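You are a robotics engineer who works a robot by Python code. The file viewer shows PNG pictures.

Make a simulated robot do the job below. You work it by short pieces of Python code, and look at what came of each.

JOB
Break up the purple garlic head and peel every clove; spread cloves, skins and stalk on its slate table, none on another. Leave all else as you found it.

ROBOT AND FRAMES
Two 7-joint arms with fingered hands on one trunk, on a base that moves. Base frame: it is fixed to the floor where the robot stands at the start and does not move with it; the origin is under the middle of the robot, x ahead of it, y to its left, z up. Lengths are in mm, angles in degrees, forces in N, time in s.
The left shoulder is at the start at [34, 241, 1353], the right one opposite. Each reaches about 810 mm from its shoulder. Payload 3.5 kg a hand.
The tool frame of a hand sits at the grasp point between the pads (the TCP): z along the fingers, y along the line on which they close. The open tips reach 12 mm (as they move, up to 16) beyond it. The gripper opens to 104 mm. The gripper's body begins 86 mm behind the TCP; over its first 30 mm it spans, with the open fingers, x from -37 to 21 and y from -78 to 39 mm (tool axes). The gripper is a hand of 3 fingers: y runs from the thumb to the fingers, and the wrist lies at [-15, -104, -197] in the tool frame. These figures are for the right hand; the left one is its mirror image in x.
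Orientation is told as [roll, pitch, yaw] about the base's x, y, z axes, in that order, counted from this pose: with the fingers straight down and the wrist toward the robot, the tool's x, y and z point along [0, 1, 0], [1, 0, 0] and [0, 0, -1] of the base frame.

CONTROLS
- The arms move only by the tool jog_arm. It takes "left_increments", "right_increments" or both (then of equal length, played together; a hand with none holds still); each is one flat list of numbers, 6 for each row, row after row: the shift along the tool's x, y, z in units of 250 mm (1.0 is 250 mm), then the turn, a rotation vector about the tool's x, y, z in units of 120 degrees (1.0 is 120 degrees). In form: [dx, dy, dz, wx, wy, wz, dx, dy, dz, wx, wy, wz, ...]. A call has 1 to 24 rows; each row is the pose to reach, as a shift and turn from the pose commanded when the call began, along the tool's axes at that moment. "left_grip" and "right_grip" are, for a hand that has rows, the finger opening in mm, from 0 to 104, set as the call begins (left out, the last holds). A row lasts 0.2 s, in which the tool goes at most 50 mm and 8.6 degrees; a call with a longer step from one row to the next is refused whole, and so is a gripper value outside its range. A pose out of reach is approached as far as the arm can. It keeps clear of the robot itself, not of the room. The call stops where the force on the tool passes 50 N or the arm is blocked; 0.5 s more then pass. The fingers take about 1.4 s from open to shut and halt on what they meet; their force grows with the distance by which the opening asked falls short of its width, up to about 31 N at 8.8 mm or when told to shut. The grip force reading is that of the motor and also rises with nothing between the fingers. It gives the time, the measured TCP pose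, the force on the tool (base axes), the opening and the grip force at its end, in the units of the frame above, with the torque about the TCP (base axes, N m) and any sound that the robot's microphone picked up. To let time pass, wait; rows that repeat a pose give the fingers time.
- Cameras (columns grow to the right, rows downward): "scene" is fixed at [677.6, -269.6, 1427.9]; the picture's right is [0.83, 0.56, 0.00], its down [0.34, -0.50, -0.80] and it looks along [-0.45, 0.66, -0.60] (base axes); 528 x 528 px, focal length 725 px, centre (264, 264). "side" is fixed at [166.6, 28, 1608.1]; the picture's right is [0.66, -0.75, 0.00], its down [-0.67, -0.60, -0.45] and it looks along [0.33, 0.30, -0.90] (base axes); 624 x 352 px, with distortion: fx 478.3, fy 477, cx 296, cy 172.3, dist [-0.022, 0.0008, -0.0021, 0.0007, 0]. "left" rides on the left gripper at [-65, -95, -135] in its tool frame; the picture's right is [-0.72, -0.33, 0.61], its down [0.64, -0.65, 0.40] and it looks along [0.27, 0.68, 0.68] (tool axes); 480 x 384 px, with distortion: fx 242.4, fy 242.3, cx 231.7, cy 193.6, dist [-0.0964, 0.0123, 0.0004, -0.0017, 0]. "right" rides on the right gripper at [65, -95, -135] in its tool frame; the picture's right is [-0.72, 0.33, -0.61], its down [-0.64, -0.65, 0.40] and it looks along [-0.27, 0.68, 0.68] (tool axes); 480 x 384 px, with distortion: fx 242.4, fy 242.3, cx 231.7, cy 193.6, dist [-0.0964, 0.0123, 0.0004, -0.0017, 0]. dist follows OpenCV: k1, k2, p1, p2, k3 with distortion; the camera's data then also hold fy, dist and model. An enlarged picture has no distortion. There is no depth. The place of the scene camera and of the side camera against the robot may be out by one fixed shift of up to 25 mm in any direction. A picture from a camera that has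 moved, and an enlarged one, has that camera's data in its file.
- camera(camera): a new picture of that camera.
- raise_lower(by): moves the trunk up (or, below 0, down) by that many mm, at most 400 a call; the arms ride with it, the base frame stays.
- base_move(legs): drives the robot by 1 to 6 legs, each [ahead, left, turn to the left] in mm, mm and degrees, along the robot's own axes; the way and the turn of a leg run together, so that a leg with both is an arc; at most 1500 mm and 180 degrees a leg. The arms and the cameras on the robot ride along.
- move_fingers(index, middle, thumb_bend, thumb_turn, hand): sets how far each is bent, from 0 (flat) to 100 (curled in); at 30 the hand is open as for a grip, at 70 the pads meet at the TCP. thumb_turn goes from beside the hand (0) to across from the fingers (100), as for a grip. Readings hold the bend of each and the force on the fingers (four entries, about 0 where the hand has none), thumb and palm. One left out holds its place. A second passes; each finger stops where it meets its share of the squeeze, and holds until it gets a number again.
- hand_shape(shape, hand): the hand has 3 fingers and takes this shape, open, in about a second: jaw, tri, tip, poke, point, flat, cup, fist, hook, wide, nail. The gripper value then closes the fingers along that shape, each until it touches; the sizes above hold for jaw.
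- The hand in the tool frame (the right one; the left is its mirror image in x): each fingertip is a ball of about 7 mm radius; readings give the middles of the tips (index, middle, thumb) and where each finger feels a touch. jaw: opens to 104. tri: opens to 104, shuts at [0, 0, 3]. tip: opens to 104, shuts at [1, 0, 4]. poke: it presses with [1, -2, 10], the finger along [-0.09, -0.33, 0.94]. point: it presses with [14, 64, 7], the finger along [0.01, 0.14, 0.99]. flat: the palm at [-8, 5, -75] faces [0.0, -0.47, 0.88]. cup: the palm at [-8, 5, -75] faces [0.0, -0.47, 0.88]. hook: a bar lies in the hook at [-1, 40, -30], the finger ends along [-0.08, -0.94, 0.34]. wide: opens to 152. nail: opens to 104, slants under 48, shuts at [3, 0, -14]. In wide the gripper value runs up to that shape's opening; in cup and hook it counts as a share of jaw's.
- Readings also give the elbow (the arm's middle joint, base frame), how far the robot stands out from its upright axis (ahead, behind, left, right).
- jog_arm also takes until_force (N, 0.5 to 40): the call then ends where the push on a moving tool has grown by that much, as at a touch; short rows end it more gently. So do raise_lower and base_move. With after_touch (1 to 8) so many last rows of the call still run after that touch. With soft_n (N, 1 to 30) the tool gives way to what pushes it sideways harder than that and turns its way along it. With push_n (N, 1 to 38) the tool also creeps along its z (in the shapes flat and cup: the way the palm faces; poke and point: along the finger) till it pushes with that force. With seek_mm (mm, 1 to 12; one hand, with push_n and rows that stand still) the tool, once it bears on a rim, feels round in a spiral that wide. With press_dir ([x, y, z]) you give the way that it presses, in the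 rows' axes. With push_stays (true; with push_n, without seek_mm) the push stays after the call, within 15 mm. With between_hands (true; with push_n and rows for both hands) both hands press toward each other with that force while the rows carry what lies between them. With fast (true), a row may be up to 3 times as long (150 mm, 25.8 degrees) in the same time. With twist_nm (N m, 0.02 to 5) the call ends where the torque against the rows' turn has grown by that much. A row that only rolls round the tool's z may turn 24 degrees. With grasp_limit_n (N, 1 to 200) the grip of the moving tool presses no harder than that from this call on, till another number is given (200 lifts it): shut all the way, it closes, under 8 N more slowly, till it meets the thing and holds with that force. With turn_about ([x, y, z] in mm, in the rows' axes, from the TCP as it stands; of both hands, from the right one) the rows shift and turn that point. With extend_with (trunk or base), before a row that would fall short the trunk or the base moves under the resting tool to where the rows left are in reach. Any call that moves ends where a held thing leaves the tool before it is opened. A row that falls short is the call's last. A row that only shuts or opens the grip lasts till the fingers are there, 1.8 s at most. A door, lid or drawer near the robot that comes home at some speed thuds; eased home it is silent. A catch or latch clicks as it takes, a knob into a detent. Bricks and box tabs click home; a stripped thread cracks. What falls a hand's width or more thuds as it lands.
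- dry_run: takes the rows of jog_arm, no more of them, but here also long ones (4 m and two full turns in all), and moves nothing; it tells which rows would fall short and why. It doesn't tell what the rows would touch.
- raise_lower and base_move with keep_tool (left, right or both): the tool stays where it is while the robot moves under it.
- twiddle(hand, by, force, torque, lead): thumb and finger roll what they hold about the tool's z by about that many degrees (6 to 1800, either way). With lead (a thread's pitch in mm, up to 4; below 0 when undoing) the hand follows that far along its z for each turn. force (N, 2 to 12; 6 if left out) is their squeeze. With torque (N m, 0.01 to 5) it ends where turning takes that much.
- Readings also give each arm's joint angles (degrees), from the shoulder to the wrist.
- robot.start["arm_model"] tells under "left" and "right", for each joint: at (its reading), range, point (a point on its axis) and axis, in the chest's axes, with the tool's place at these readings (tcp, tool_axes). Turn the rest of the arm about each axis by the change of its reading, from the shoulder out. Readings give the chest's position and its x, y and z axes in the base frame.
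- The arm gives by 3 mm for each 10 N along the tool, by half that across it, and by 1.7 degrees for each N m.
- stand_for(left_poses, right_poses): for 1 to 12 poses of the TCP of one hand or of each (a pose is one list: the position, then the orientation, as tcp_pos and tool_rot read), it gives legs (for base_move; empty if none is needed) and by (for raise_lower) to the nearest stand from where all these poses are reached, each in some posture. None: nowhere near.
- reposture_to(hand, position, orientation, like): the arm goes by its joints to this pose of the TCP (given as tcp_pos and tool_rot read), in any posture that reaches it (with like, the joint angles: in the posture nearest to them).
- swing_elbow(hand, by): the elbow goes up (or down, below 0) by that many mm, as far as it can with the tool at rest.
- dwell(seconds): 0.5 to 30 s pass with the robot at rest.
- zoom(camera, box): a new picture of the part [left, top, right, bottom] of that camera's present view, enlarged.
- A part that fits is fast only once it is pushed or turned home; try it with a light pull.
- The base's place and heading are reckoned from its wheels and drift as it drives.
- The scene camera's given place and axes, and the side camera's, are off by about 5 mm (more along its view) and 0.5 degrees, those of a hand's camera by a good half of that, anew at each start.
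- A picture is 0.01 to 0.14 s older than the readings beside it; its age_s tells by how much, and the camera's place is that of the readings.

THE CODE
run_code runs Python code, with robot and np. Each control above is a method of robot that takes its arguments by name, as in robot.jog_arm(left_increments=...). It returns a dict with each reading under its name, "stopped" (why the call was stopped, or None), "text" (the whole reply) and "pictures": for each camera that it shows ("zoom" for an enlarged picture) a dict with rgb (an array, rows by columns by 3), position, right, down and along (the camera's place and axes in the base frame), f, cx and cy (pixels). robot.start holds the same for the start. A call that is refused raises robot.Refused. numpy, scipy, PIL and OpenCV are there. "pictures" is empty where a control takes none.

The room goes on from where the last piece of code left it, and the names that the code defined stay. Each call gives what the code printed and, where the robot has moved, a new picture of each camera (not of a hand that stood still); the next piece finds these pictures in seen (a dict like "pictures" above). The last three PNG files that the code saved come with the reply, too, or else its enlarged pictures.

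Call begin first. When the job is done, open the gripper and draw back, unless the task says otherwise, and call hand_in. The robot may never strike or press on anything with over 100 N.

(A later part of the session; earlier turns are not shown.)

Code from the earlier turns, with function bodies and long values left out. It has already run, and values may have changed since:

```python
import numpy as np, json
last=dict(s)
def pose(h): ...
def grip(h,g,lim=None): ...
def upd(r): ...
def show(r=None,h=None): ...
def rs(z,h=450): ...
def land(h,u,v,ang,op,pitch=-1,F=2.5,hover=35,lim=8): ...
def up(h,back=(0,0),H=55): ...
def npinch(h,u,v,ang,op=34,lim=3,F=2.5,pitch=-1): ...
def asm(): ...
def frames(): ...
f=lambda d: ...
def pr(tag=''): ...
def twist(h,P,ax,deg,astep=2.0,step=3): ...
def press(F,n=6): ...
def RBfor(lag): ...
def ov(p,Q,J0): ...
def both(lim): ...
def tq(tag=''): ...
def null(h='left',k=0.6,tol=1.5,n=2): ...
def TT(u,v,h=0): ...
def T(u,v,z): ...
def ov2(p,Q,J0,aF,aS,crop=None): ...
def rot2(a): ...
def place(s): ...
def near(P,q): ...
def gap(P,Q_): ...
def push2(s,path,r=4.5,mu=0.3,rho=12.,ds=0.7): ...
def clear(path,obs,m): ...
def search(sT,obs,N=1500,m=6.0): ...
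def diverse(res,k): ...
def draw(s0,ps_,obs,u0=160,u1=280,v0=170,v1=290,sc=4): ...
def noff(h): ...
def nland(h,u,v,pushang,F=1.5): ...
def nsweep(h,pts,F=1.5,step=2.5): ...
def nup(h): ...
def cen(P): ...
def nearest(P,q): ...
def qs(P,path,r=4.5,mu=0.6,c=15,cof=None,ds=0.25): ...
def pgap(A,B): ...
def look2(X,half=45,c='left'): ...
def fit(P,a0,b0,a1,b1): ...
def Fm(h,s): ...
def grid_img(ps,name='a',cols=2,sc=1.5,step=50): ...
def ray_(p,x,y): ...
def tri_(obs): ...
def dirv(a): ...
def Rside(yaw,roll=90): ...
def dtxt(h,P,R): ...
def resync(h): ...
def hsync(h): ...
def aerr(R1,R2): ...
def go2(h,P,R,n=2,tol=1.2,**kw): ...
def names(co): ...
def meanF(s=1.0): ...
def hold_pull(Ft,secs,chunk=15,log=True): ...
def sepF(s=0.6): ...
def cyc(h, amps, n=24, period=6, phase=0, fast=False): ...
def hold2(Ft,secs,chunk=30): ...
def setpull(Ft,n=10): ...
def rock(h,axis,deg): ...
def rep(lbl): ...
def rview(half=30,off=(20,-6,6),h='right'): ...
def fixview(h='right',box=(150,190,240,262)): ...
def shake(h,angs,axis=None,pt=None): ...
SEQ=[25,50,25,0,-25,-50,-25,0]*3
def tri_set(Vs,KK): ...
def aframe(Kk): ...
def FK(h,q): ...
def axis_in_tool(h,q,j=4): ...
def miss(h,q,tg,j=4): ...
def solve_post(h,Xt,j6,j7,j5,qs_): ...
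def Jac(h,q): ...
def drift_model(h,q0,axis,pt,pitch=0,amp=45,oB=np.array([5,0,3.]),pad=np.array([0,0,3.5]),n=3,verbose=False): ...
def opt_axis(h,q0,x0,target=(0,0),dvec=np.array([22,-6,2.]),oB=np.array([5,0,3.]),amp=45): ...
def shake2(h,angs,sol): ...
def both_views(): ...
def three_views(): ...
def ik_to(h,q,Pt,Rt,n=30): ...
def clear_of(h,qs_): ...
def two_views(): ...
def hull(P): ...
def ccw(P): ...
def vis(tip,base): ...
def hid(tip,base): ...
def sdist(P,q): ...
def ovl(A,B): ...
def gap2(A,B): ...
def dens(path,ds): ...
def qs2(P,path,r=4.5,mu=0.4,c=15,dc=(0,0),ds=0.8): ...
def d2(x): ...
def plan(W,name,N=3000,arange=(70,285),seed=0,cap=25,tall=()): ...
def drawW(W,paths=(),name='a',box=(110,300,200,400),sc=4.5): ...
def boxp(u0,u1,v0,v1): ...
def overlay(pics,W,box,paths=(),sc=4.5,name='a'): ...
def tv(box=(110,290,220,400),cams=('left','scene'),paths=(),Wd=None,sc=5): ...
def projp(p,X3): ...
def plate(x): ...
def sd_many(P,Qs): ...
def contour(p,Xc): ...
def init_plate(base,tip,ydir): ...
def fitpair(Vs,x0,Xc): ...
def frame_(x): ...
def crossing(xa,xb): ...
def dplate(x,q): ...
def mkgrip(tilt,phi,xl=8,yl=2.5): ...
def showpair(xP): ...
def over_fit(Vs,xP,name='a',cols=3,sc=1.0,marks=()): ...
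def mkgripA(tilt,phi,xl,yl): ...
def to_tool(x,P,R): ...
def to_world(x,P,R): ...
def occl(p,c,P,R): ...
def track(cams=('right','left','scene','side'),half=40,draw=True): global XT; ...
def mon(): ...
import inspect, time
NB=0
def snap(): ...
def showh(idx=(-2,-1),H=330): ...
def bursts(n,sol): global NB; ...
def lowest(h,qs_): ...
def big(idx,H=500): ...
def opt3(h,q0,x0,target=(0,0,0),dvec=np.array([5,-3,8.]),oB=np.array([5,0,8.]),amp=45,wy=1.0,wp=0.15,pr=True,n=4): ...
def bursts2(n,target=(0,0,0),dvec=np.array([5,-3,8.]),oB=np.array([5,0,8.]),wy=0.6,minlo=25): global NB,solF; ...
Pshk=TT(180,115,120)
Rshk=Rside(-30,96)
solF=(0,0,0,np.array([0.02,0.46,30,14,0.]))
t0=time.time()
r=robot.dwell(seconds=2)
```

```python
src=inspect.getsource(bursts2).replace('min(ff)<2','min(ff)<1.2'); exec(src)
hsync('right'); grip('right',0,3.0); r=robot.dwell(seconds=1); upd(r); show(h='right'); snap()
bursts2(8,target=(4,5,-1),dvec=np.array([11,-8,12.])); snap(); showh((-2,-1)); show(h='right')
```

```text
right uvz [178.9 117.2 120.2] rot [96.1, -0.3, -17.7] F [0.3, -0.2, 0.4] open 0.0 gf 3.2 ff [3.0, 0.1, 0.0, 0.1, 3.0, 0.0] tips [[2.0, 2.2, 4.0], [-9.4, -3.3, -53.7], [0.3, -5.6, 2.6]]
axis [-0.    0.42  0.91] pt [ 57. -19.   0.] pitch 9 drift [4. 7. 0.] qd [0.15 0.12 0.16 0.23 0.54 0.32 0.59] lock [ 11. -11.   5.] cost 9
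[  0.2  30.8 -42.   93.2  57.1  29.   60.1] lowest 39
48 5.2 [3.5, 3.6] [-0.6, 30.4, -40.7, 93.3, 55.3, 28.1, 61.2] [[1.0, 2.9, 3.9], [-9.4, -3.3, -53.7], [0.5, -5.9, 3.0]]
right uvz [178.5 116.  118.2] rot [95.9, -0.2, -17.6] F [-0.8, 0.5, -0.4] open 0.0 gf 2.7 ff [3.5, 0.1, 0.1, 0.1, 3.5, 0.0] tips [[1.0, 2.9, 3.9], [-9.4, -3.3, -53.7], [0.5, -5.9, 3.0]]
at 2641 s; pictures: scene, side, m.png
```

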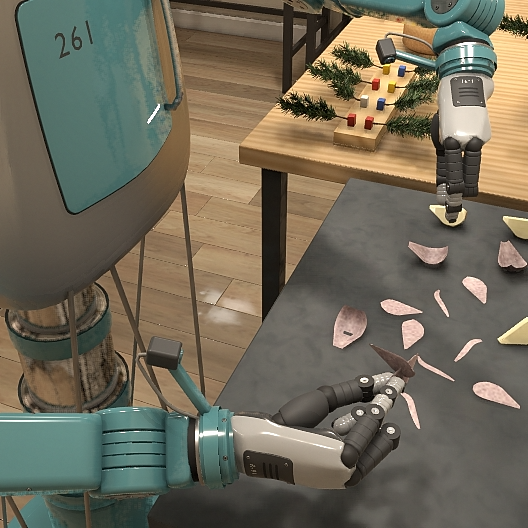

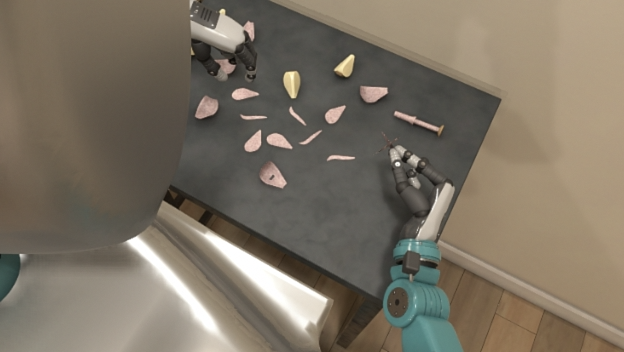

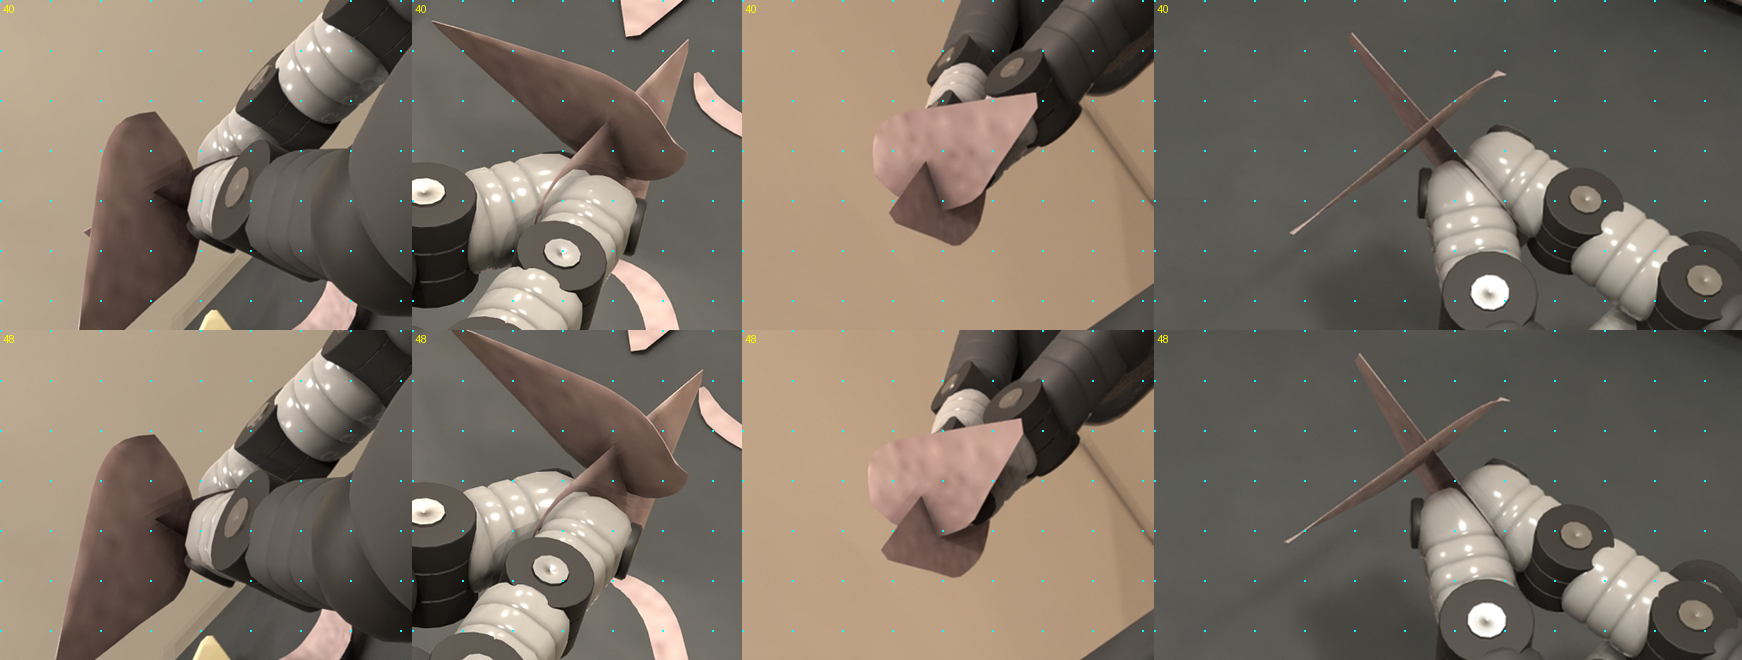

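```python
bursts2(10,target=(4,5,-1),dvec=np.array([14,-9,13.])); snap(); showh((-3,-2,-1)); show(h='right')
```

```text
axis [-0.    0.42  0.91] pt [ 57. -20.   0.] pitch 9 drift [4. 7. 0.] qd [0.15 0.13 0.16 0.23 0.53 0.33 0.58] lock [ 14. -12.   6.] cost 9
[ -0.6  30.4 -40.7  93.3  55.3  28.1  61.2] lowest 38
58 5.4 [3.4, 3.4] [-0.4, 30.4, -41.0, 93.4, 56.7, 28.2, 60.6] [[2.2, 2.5, 3.2], [-9.4, -3.3, -53.7], [0.5, -5.9, 3.0]]
right uvz [179.1 115.  119.2] rot [95.9, 0.3, -18.0] F [-0.9, 0.2, -0.1] open 0.0 gf 2.9 ff [3.6, 0.0, 0.0, 0.1, 3.5, 0.0] tips [[2.2, 2.5, 3.2], [-9.4, -3.3, -53.7], [0.5, -5.9, 3.0]]
at 2698 s; pictures: scene, side, m.png
```

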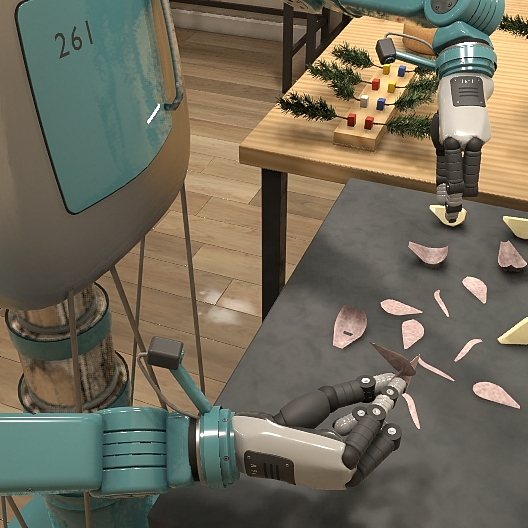

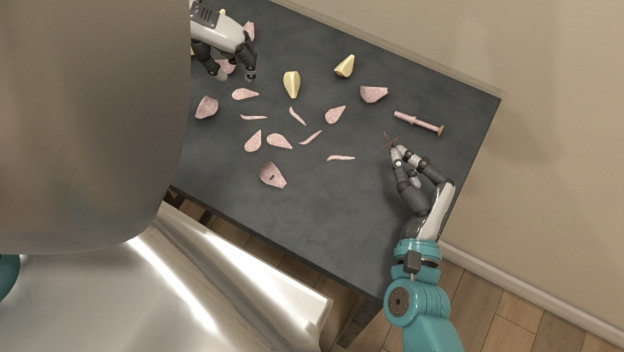

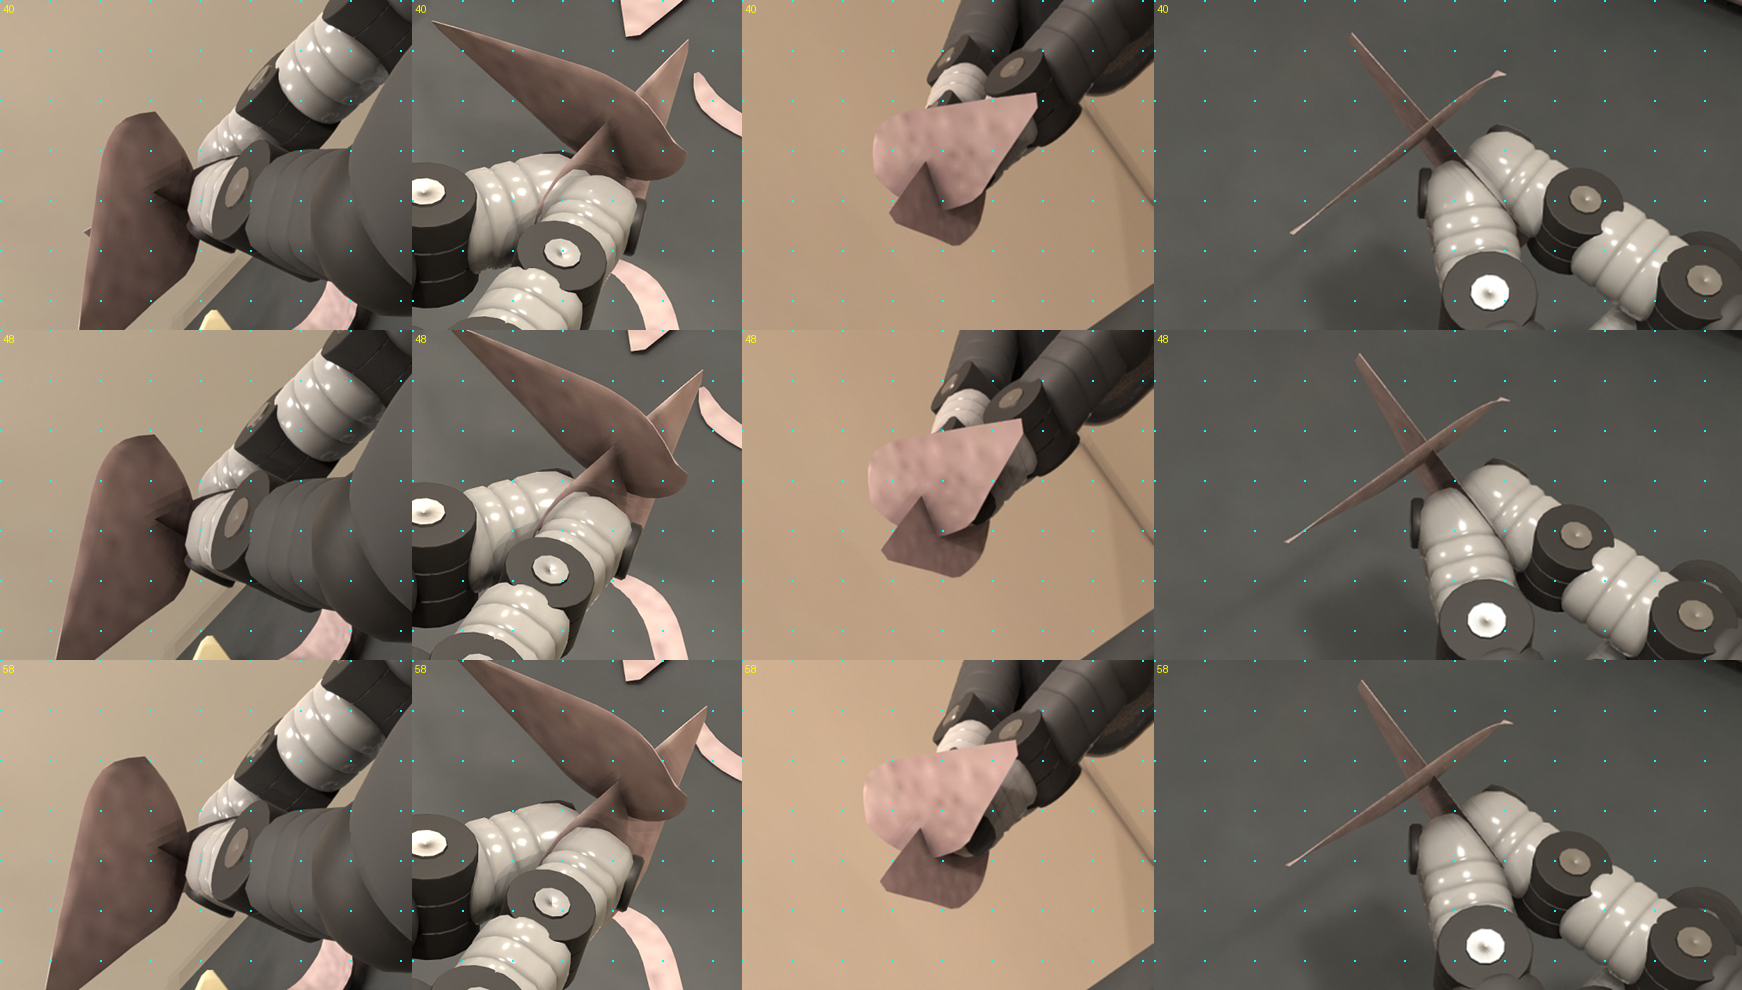

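```python
def Bthere():
    p=fixview(box=(165,195,265,275))['rgb'].astype(float); H_,W_=p.shape[:2]
    reg=p[int(H_*0.40):int(H_*0.75),int(W_*0.2):int(W_*0.38)]
    return round(float(((reg[...,0]-reg[...,1])/(reg[...,0]+1)>0.17).mean()),2)
print(Bthere())
Pshk=TT(180,115,110); go2('right',Pshk,Rshk,n=1)
q=np.array(last['right_joint angles'])
solF=opt3('right',q,solF[3],target=(4,5,-1),dvec=np.array([17,-10,13.]),wy=0.6)
lo=lowest('right',drift_model('right',q,*solF[:3],amp=50,n=5)[2]); print(lo, Bthere())
def bursts3(n):
    global NB
    for i in range(n):
        st,dt,ff=shake2('right',SEQ,solF); NB+=1; b=Bthere(); print(NB,ff,b)
        if st or min(ff)<1.2 or b<0.3: print('stop',st); return False
        Pm,Rq=pose('right')
        if np.linalg.norm(Pm-Pshk)>5 or aerr(Rq,Rshk)>2.5: go2('right',Pshk,Rshk,n=1)
    return True
if lo>24 and Bthere()>0.5: bursts3(7)
snap(); showh((-2,-1)); show(h='right')
```

```text
0.99
axis [-0.02  0.42  0.91] pt [ 63. -26.   0.] pitch 13 drift [4. 7. 0.] qd [0.15 0.14 0.18 0.25 0.51 0.32 0.6 ] lock [ 17. -13.   6.] cost 11
25.173544096817295 0.99
59 [3.5, 3.4] 0.99
60 [3.5, 3.4] 1.0
61 [3.5, 3.5] 1.0
62 [3.5, 3.5] 1.0
63 [3.5, 3.6] 1.0
64 [3.4, 3.5] 1.0
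65 [3.5, 3.5] 1.0
right uvz [177.  115.8 109.7] rot [96.1, 0.0, -17.8] F [-0.2, -0.3, 0.3] open 0.0 gf 2.7 ff [3.5, 0.0, 0.1, 0.1, 3.5, 0.0] tips [[2.2, 2.5, 3.2], [-9.4, -3.3, -53.7], [0.5, -5.9, 3.0]]
at 2736 s; pictures: scene, right, side, m.png
```

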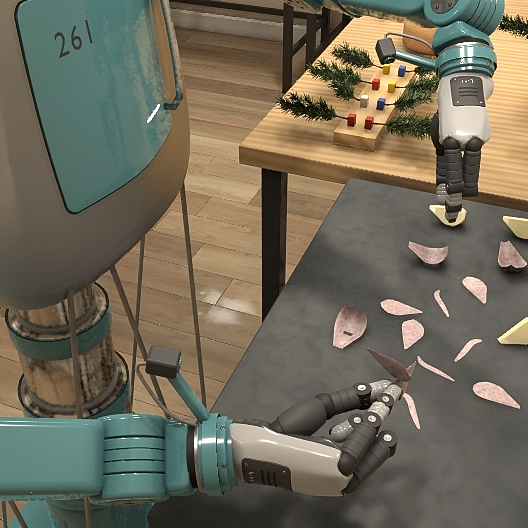

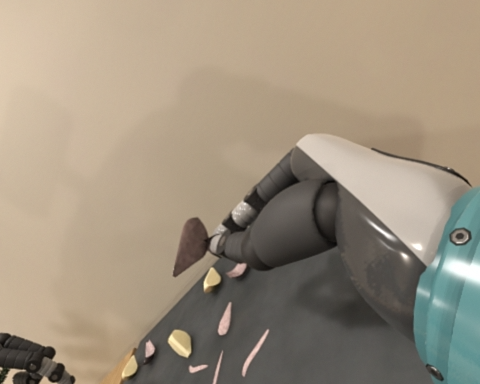

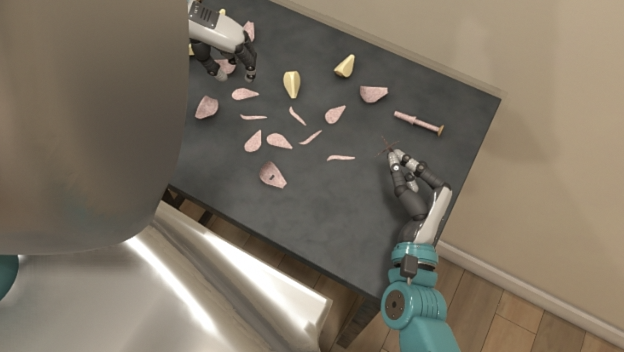

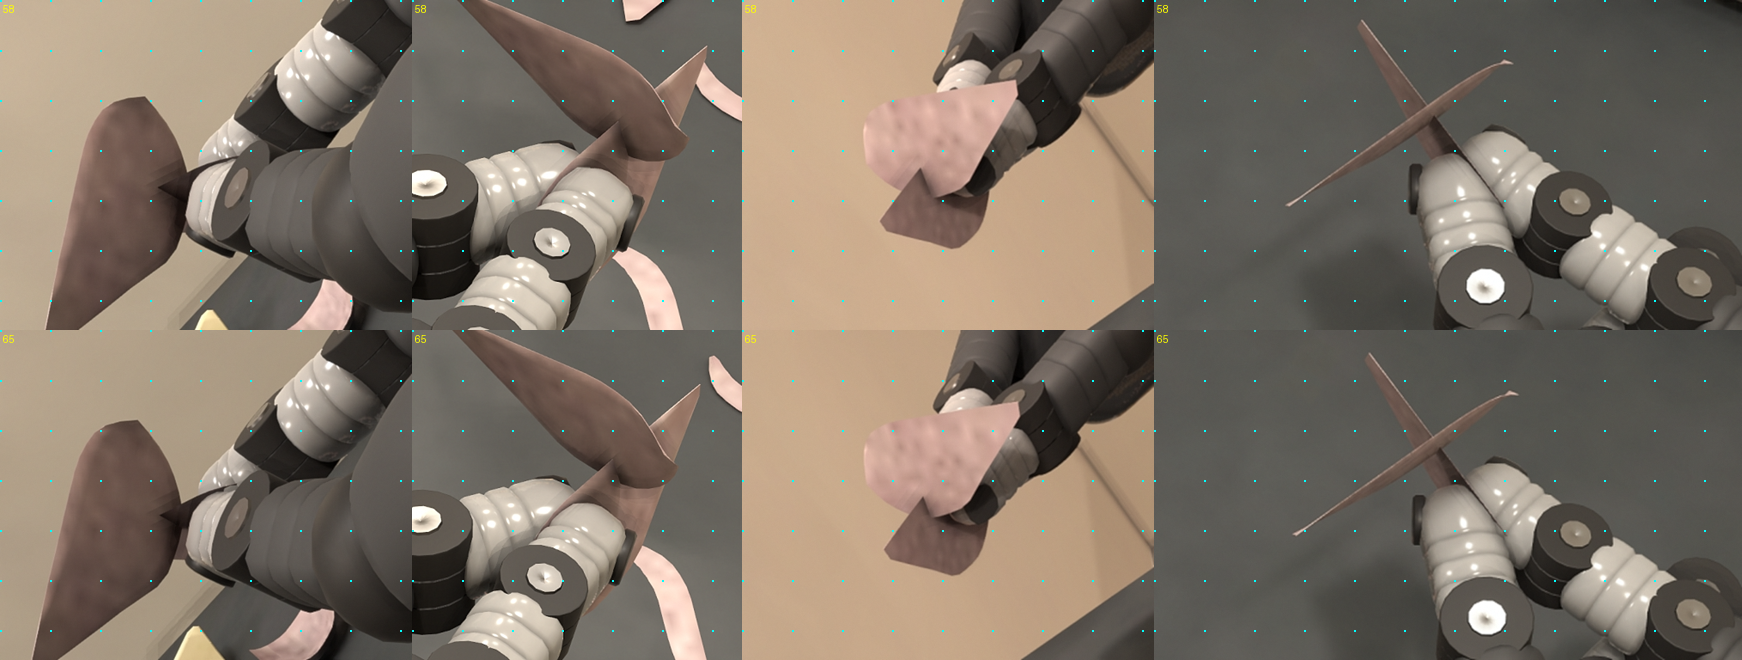

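```python
qn=np.array(last['right_joint angles']); t0=time.time()
dv=np.array([20,-11,13.])
for (u,v,yaw,roll,hh) in [(170,110,-30,60,70),(170,110,-10,50,65),(170,110,0,35,60),(170,110,-30,30,60),(170,110,-60,20,60),(170,110,20,20,60),(170,110,-20,10,55),(170,110,10,60,70)]:
    q=ik_to('right',qn,TT(u,v,hh),Rside(yaw,roll)); print((yaw,roll,hh),q.round())
    s=opt3('right',q,np.array([0.05,0.45,10,-5,0.]),target=(4,5,-1),dvec=dv,wy=0.4,wp=0.5)
    clear_of('right',drift_model('right',q,*s[:3],amp=50,n=5)[2])
print(time.time()-t0)
```

```text
(-30, 60, 70) [-16.  -2.  -3. 110.  30. -31.  34.]
axis [0.09 0.48 0.87] pt [ 20. -18.   0.] pitch 5 drift [ 4. 15.  3.] qd [0.07 0.34 0.23 0.08 0.32 0.29 0.55] lock [ 19. -15.   6.] cost 24
[-17. -19.   9. 108.  36. -44.  60.] [161. 127.  59.] lowest 5 wrist [-19.  22. 141.] elbow [-288.   82.  191.]
[-13.  12. -14. 114.  16. -22.  13.] [176. 108.  91.] lowest 59 wrist [ -6.  10. 177.] elbow [-274.  -70.  177.]
(-10, 50, 65) [ -2.  27. -21. 108.  38. -34.  46.]
axis [0.12 0.46 0.88] pt [ -2. -34.   0.] pitch 5 drift [ 4. 17.  4.] qd [0.09 0.21 0.28 0.12 0.33 0.29 0.59] lock [ 19. -15.   5.] cost 32
[ -5.  16. -10. 102.  46. -49.  74.] [163. 106.  40.] lowest -6 wrist [ 41. -42. 156.] elbow [-233.  -94.  178.]
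[  2.  37. -35. 113.  23. -21.  22.] [159. 125.  83.] lowest 56 wrist [ 21. -14. 191.] elbow [-200. -183.  219.]
(0, 35, 60) [  7.  31. -29. 109.  33. -47.  44.]
axis [0.17 0.47 0.86] pt [ -2. -26.   0.] pitch 3 drift [ 5. 15.  3.] qd [0.12 0.19 0.33 0.12 0.21 0.33 0.6 ] lock [ 18. -15.   5.] cost 20
[  3.  22. -16. 103.  41. -61.  74.] [165. 101.  43.] lowest 3 wrist [ 76. -37. 195.] elbow [-191. -120.  187.]
[ 12.  40. -44. 114.  23. -31.  16.] [160. 123.  71.] lowest 52 wrist [ 39.  -1. 212.] elbow [-161. -196.  234.]
(-30, 30, 60) [-10. -18.  -4. 116. -12. -58.  34.]
axis [0.23 0.56 0.79] pt [31. 22.  0.] pitch 0 drift [ 5. 15.  1.] qd [0.08 0.35 0.3  0.01 0.21 0.12 0.46] lock [ 18. -16.   6.] cost 15
[ -9. -35.  11. 116.  -1. -64.  56.] [168. 137.  68.] lowest 27 wrist [ 22.  56. 217.] elbow [-241.  153.  218.]
[ -7.  -1. -18. 116. -20. -52.  12.] [184.  89.  72.] lowest 53 wrist [ 20.  77. 222.] elbow [-243.   -3.  168.]
(-60, 20, 60) [ -3. -63.  19. 107. -68. -36.  49.]
axis [0.16 0.43 0.89] pt [ -7. -16.   0.] pitch -5 drift [ 5. 16.  5.] qd [0.16 0.29 0.32 0.09 0.28 0.15 0.84] lock [ 18. -15.   4.] cost 42
[  4. -68.  31. 111. -58. -43.  82.] [158. 104.  57.] lowest 22 wrist [ 41. 138. 245.] elbow [-191.  259.  343.]
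[-10. -52.   4. 104. -64. -34.  10.] [175. 122.  57.] lowest 39 wrist [ 38. 175. 226.] elbow [-232.  221.  280.]
(20, 20, 60) [ 30.  42. -54. 106.  42. -48.  38.]
axis [0.16 0.42 0.89] pt [-11. -53.   0.] pitch 5 drift [5. 8. 4.] qd [0.17 0.15 0.36 0.18 0.13 0.34 0.79] lock [ 18. -15.   4.] cost 23
[ 25.  38. -44.  98.  47. -60.  72.] [175.  79.  33.] lowest -1 wrist [122. -30. 222.] elbow [-108. -187.  247.]
[ 37.  49. -70. 114.  40. -32.   1.] [136. 131.  70.] lowest 53 wrist [ 60.   4. 238.] elbow [ -91. -225.  294.]
(-20, 10, 55) [ -1. -11. -14. 112. -23. -74.  32.]
axis [0.3  0.62 0.72] pt [27. 26.  0.] pitch 0 drift [ 5. 14. -0.] qd [0.08 0.31 0.37 0.02 0.25 0.15 0.45] lock [ 17. -16.   7.] cost 13
[ -2. -26.   4. 113. -11. -77.  53.] [167. 134.  58.] lowest 22 wrist [ 59.  63. 241.] elbow [-212.  117.  197.]
[  2.   4. -32. 111. -31. -68.  10.] [184.  95.  67.] lowest 44 wrist [ 33. 124. 229.] elbow [-198.  -21.  168.]
(10, 60, 70) [ 54.  51. -98.  90.  28.  15.  99.]
axis [-0.19  0.43  0.88] pt [-103.   54.    0.] pitch 15 drift [19. 25. 16.] qd [0.32 0.17 0.34 0.27 0.53 0.38 0.69] lock [ 21. -12.  10.] cost 335
[  65.   45. -106.   84.   53.    3.  131.] [261. 101.  84.] lowest 36 wrist [149. -66. 181.] elbow [ -19. -209.  353.]
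[  50.   52. -100.   80.    5.   34.   69.] [114.  66.  11.] lowest -21 wrist [  87. -128.  118.] elbow [ -71. -234.  324.]
9.742608308792114
at 2736 s; pictures: none, as the robot has not moved
```

```python
print(go2('right',TT(170,110,100),Rside(-30,60),n=1,step=15,astep=4))
Pshk=TT(165,105,62); Rshk=Rside(-30,30)
print(go2('right',Pshk,Rshk,n=2,step=15,astep=4))
q=np.array(last['right_joint angles']); print(q)
solF=opt3('right',q,np.array([0.29,0.7,31,22,0.]),target=(4,5,-1),dvec=dv,wy=0.4,wp=0.5)
clear_of('right',drift_model('right',q,*solF[:3],amp=50,n=5)[2])
print(Bthere()); snap(); showh((-2,-1)); show(h='right')
```

```text
(np.float64(4.2), np.float64(0.2))
(np.float64(1.2), np.float64(0.4))
[ -2.4  12.9 -25.7 117.7 -10.8 -65.6  71.2]
axis [0.31 0.43 0.84] pt [29.  5.  0.] pitch 3 drift [ 6. 21.  4.] qd [0.12 0.31 0.32 0.03 0.32 0.26 0.41] lock [ 16. -16.   2.] cost 40
[ -5.  -2. -10. 116.   5. -76.  91.] [157. 127.  62.] lowest 24 wrist [ 37.  43. 231.] elbow [-233.    3.  167.]
[  3.  26. -40. 117. -26. -53.  51.] [179.  95.  76.] lowest 57 wrist [  1.  63. 208.] elbow [-198. -132.  191.]
0.59
right uvz [164.8 105.8  61.1] rot [29.6, 0.1, -17.8] F [0.5, 0.4, 0.6] open 0.0 gf 3.0 ff [3.4, 0.1, 0.0, 0.0, 3.4, 0.1] tips [[2.2, 2.5, 3.2], [-9.4, -3.3, -53.7], [0.5, -5.9, 3.0]]
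at 2741 s; pictures: scene, right, side, m.png
```

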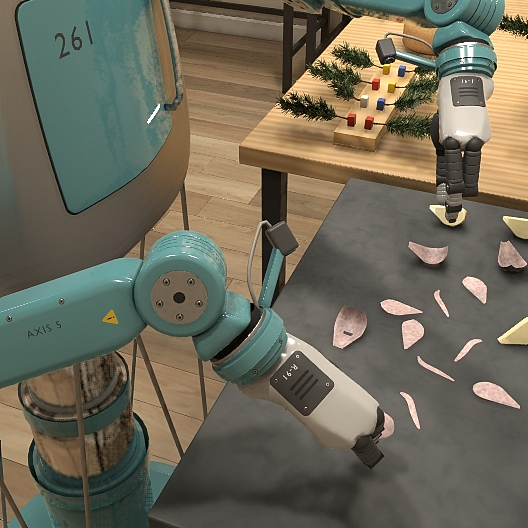

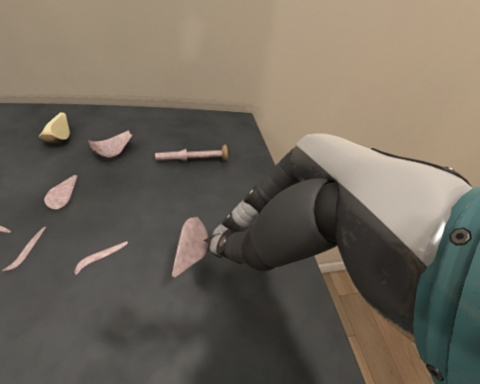

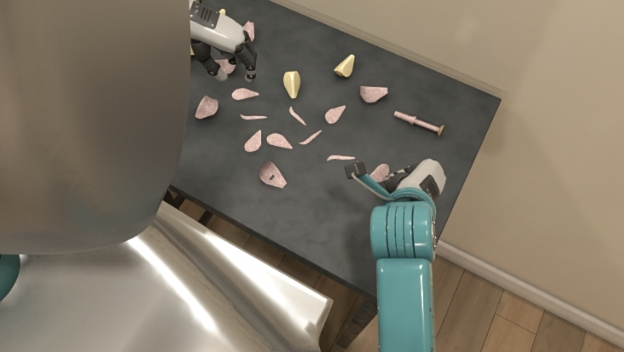

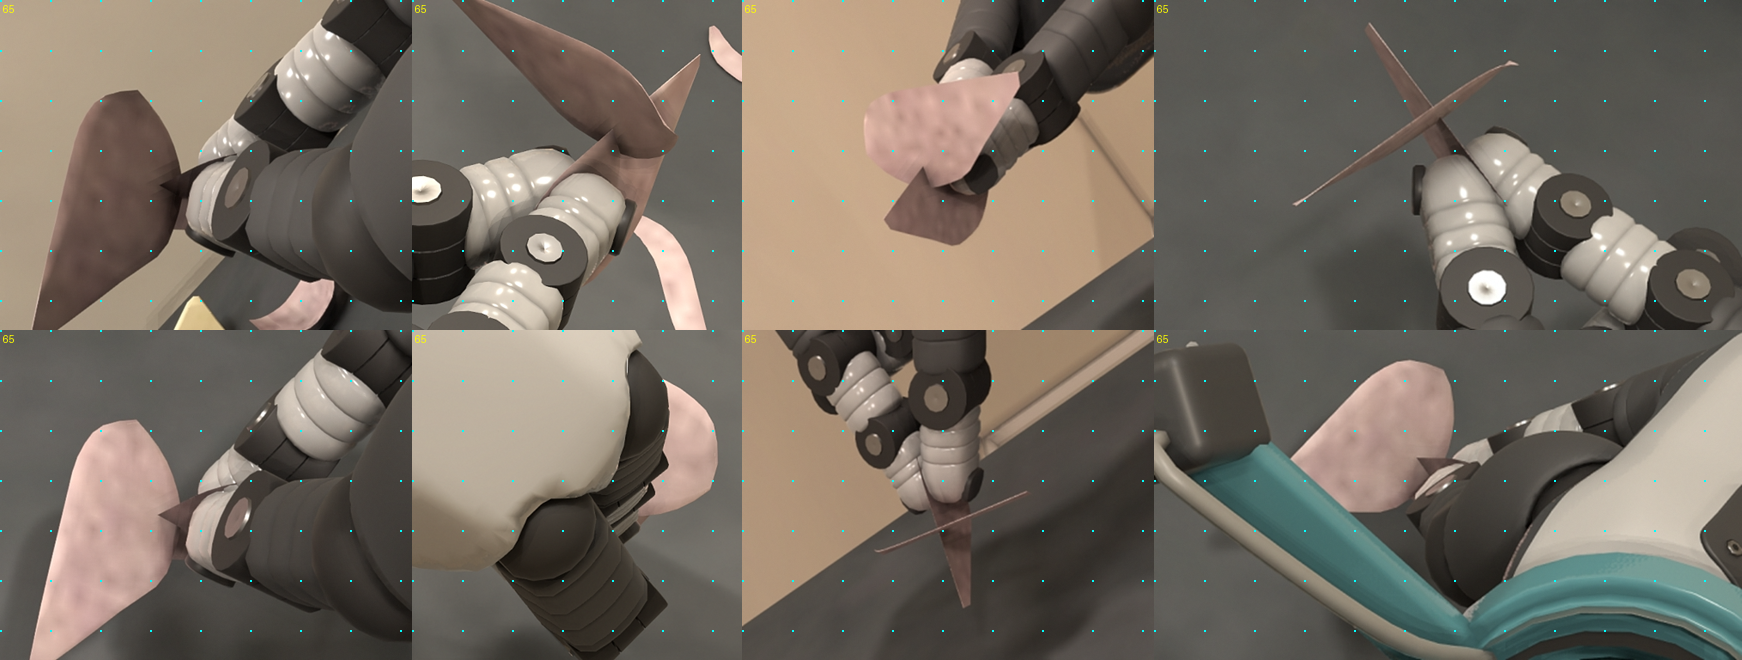

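```python
def Bthere():
    p=fixview(box=(165,195,265,275))['rgb'].astype(float); H_,W_=p.shape[:2]
    reg=p[int(H_*0.40):int(H_*0.75),int(W_*0.2):int(W_*0.38)]
    return round(float(((reg[...,0]-reg[...,1])/(reg[...,0]+1)>0.1).mean()),2)
Pshk=TT(165,105,66); go2('right',Pshk,Rshk,n=1); q=np.array(last['right_joint angles'])
for wy,wp in [(1.0,0.2),(0.6,0.3)]:
    solF=opt3('right',q,solF[3],target=(3,5,-2),dvec=dv,wy=wy,wp=wp)
    qs_=drift_model('right',q,*solF[:3],amp=50,n=5)[2]; clear_of('right',qs_)
lo=lowest('right',qs_); print(lo,Bthere())
if lo>22 and Bthere()>0.5 and abs(solF[4][0]-3)<6 and abs(solF[4][2])<7: bursts3(5)
snap(); showh((-2,-1)); show(h='right'); print(last['right_joint angles'])
```

```text
axis [0.3  0.48 0.82] pt [39. 17.  0.] pitch 15 drift [ 8. 11.  7.] qd [0.13 0.33 0.29 0.07 0.29 0.18 0.45] lock [ 17. -17.   4.] cost 83
[ -5.  -3. -11. 115.   4. -72.  92.] [167. 140.  67.] lowest 28 wrist [ 38.  52. 228.] elbow [-231.    8.  167.]
[  3.  28. -39. 121. -24. -57.  49.] [175.  81.  89.] lowest 70 wrist [ -1.  55. 224.] elbow [-199. -141.  195.]
axis [0.31 0.45 0.84] pt [34. 10.  0.] pitch 9 drift [ 7. 16.  5.] qd [0.12 0.32 0.3  0.05 0.3  0.22 0.43] lock [ 16. -16.   3.] cost 65
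[ -5.  -3. -10. 116.   5. -75.  92.] [161. 134.  67.] lowest 28 wrist [ 37.  47. 231.] elbow [-232.    5.  167.]
[  3.  27. -40. 120. -25. -55.  50.] [177.  88.  85.] lowest 67 wrist [ -0.  58. 218.] elbow [-199. -138.  193.]
28.2502076692806 1.0
66 [3.4, 3.4] 1.0
67 [3.4, 3.4] 1.0
68 [3.5, 3.5] 1.0
69 [3.5, 3.4] 1.0
70 [3.3, 3.4] 0.99
right uvz [166.1 104.3  65. ] rot [30.7, 0.4, -18.2] F [0.0, -0.1, -0.4] open 0.0 gf 3.0 ff [3.3, 0.0, 0.0, 0.1, 3.4, 0.0] tips [[2.1, 0.2, 3.0], [-9.4, -3.3, -53.7], [0.5, -5.9, 3.0]]
[6.5, 26.9, -39.5, 118.2, -8.4, -68.0, 90.4]
at 2769 s; pictures: scene, right, side, m.png
```

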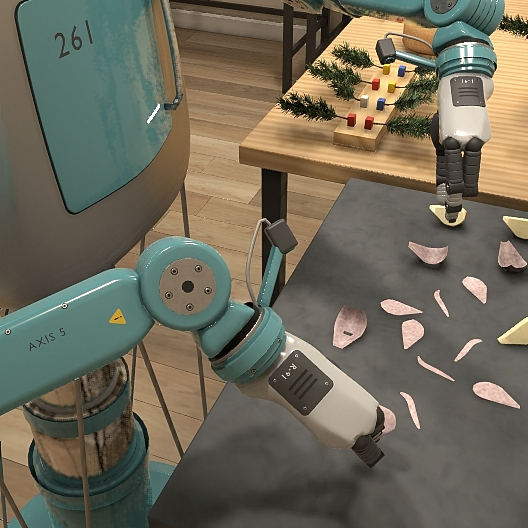

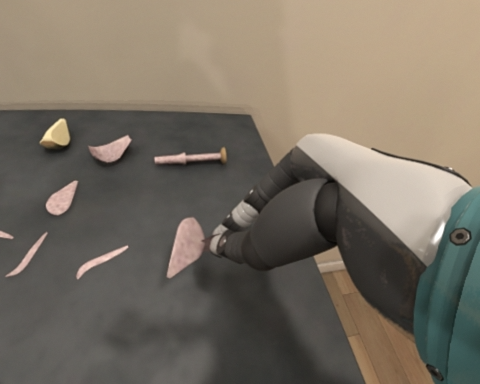

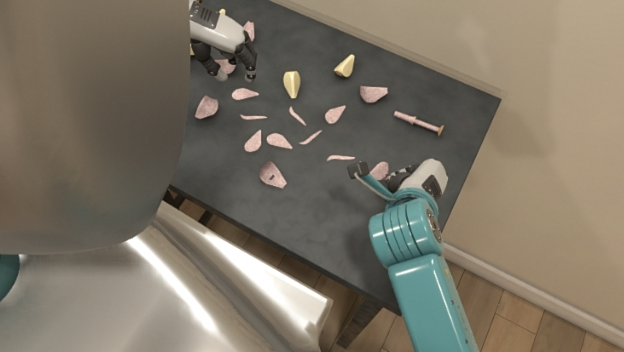

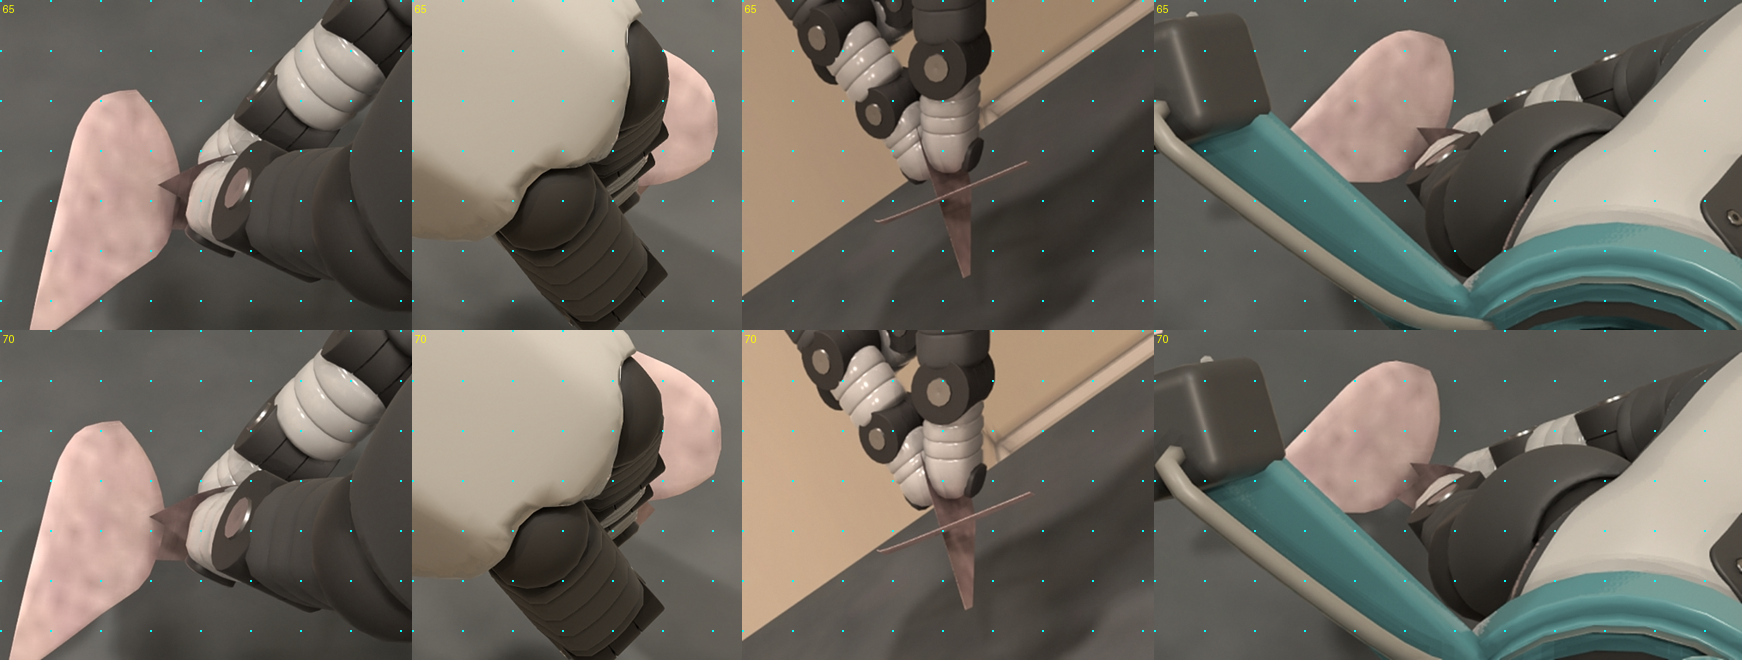

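```python
go2('right',Pshk,Rshk,n=1); q=np.array(last['right_joint angles'])
solF=opt3('right',q,solF[3],target=(0,0,-3),dvec=dv,wy=1.0,wp=0.2)
qs_=drift_model('right',q,*solF[:3],amp=50,n=5)[2]; clear_of('right',qs_)
lo=lowest('right',qs_); print(lo,Bthere())
if lo>22 and Bthere()>0.5 and abs(solF[4][0])<11 and abs(solF[4][2])<11: bursts3(6)
snap(); showh((-2,-1)); show(h='right'); print(last['right_joint angles'])
```

```text
axis [0.32 0.41 0.85] pt [31.  1.  0.] pitch 14 drift [ 9.  8. 12.] qd [0.14 0.27 0.32 0.08 0.38 0.21 0.48] lock [ 16. -16.   2.] cost 193
[  2.  14. -24. 115.  10. -74. 111.] [162. 132.  59.] lowest 21 wrist [ 44.  48. 230.] elbow [-199.  -77.  173.]
[ 14.  37. -55. 121. -27. -60.  66.] [175.  92.  89.] lowest 71 wrist [ -5.  57. 218.] elbow [-155. -179.  222.]
21.390459546831494 0.99
right uvz [164.8 106.   65.8] rot [29.6, -0.2, -17.7] F [0.0, -0.1, -0.3] open 0.0 gf 3.2 ff [3.4, 0.0, 0.0, 0.1, 3.4, 0.0] tips [[2.1, 0.2, 3.0], [-9.4, -3.3, -53.7], [0.5, -5.9, 3.0]]
[7.1, 26.7, -40.0, 118.6, -8.7, -69.3, 89.4]
at 2769 s; pictures: scene, side, m.png
```

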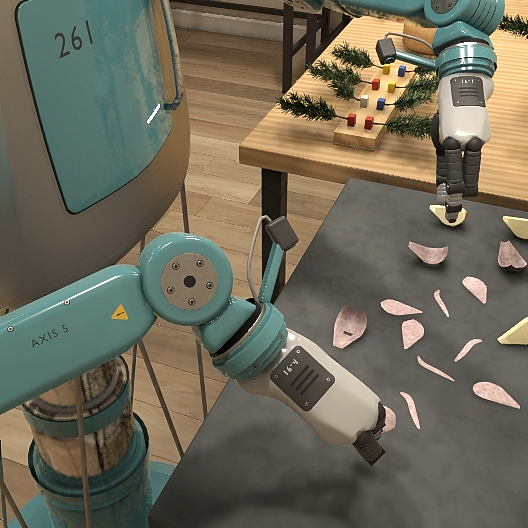

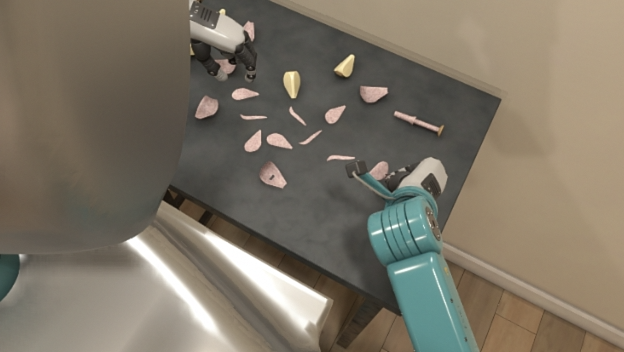

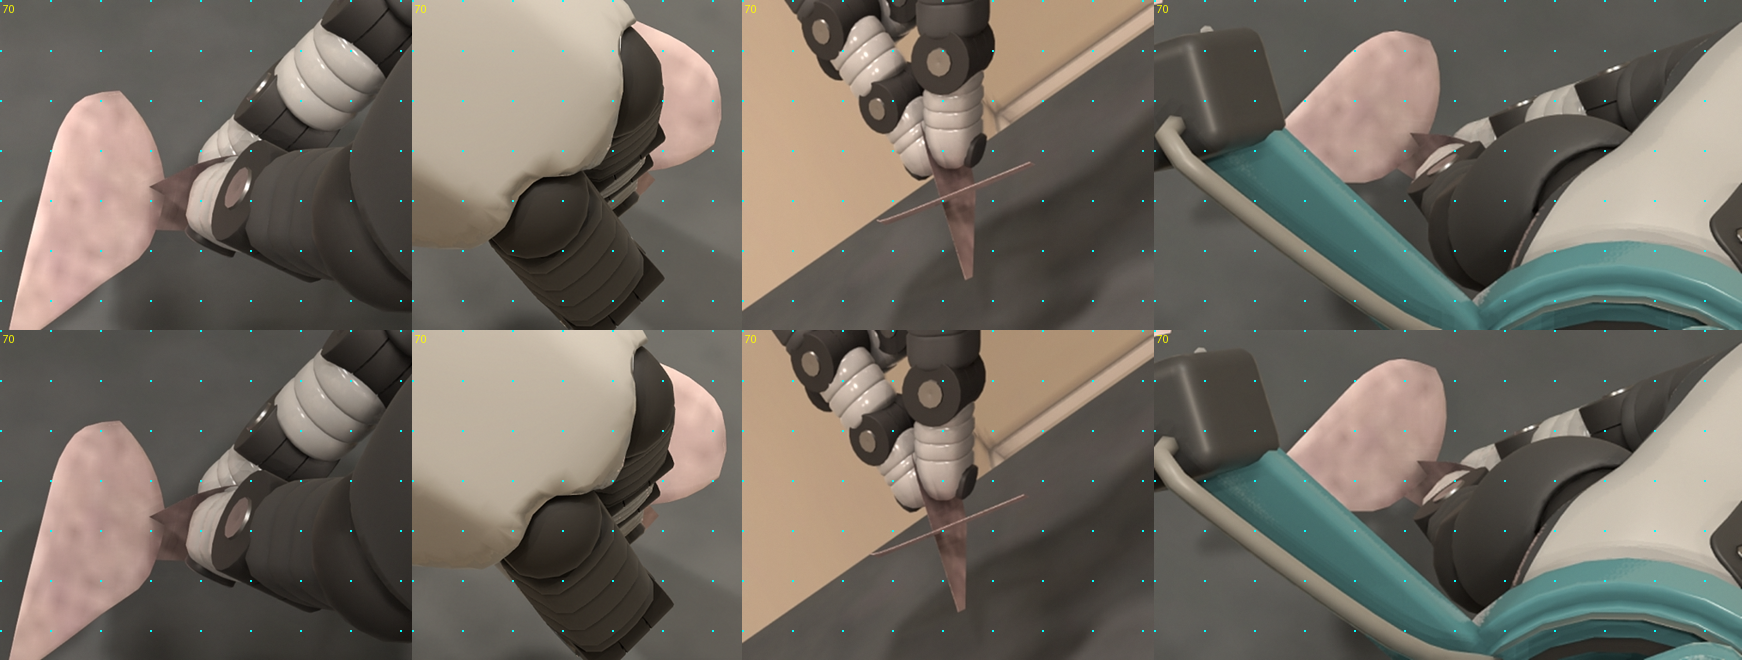

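```python
Pshk=TT(165,105,71); go2('right',Pshk,Rshk,n=1); q=np.array(last['right_joint angles'])
solF=opt3('right',q,solF[3],target=(0,0,-3),dvec=dv,wy=0.8,wp=0.25)
qs_=drift_model('right',q,*solF[:3],amp=50,n=5)[2]; clear_of('right',qs_)
lo=lowest('right',qs_); print(lo,Bthere())
if lo>22 and Bthere()>0.5 and np.abs(solF[4]).max()<17: bursts3(5)
snap(); showh((-2,-1)); show(h='right'); print(last['right_joint angles'])
```

```text
axis [0.32 0.4  0.86] pt [29. -1.  0.] pitch 13 drift [ 8. 11. 11.] qd [0.14 0.27 0.32 0.08 0.38 0.23 0.47] lock [ 16. -16.   2.] cost 183
[  2.  14. -23. 116.  11. -76. 111.] [160. 128.  64.] lowest 26 wrist [ 44.  44. 236.] elbow [-199.  -79.  173.]
[ 14.  38. -55. 121. -26. -60.  66.] [174.  93.  93.] lowest 75 wrist [ -6.  55. 221.] elbow [-156. -181.  223.]
26.191604040841185 0.99
71 [3.4, 3.4] 0.98
72 [3.4, 3.4] 0.97
73 [3.4, 3.4] 0.96
74 [3.5, 3.6] 0.94
75 [3.7, 3.7] 0.92
right uvz [162.4 103.9  72.8] rot [29.8, 0.1, -17.8] F [0.3, 0.7, -0.3] open 0.0 gf 3.1 ff [3.7, 0.0, 0.0, 0.0, 3.7, 0.0] tips [[2.1, 0.2, 3.0], [-9.4, -3.3, -53.7], [0.5, -5.9, 3.0]]
[9.0, 29.4, -42.5, 120.1, -7.4, -70.6, 92.6]
at 2797 s; pictures: scene, right, side, m.png
```

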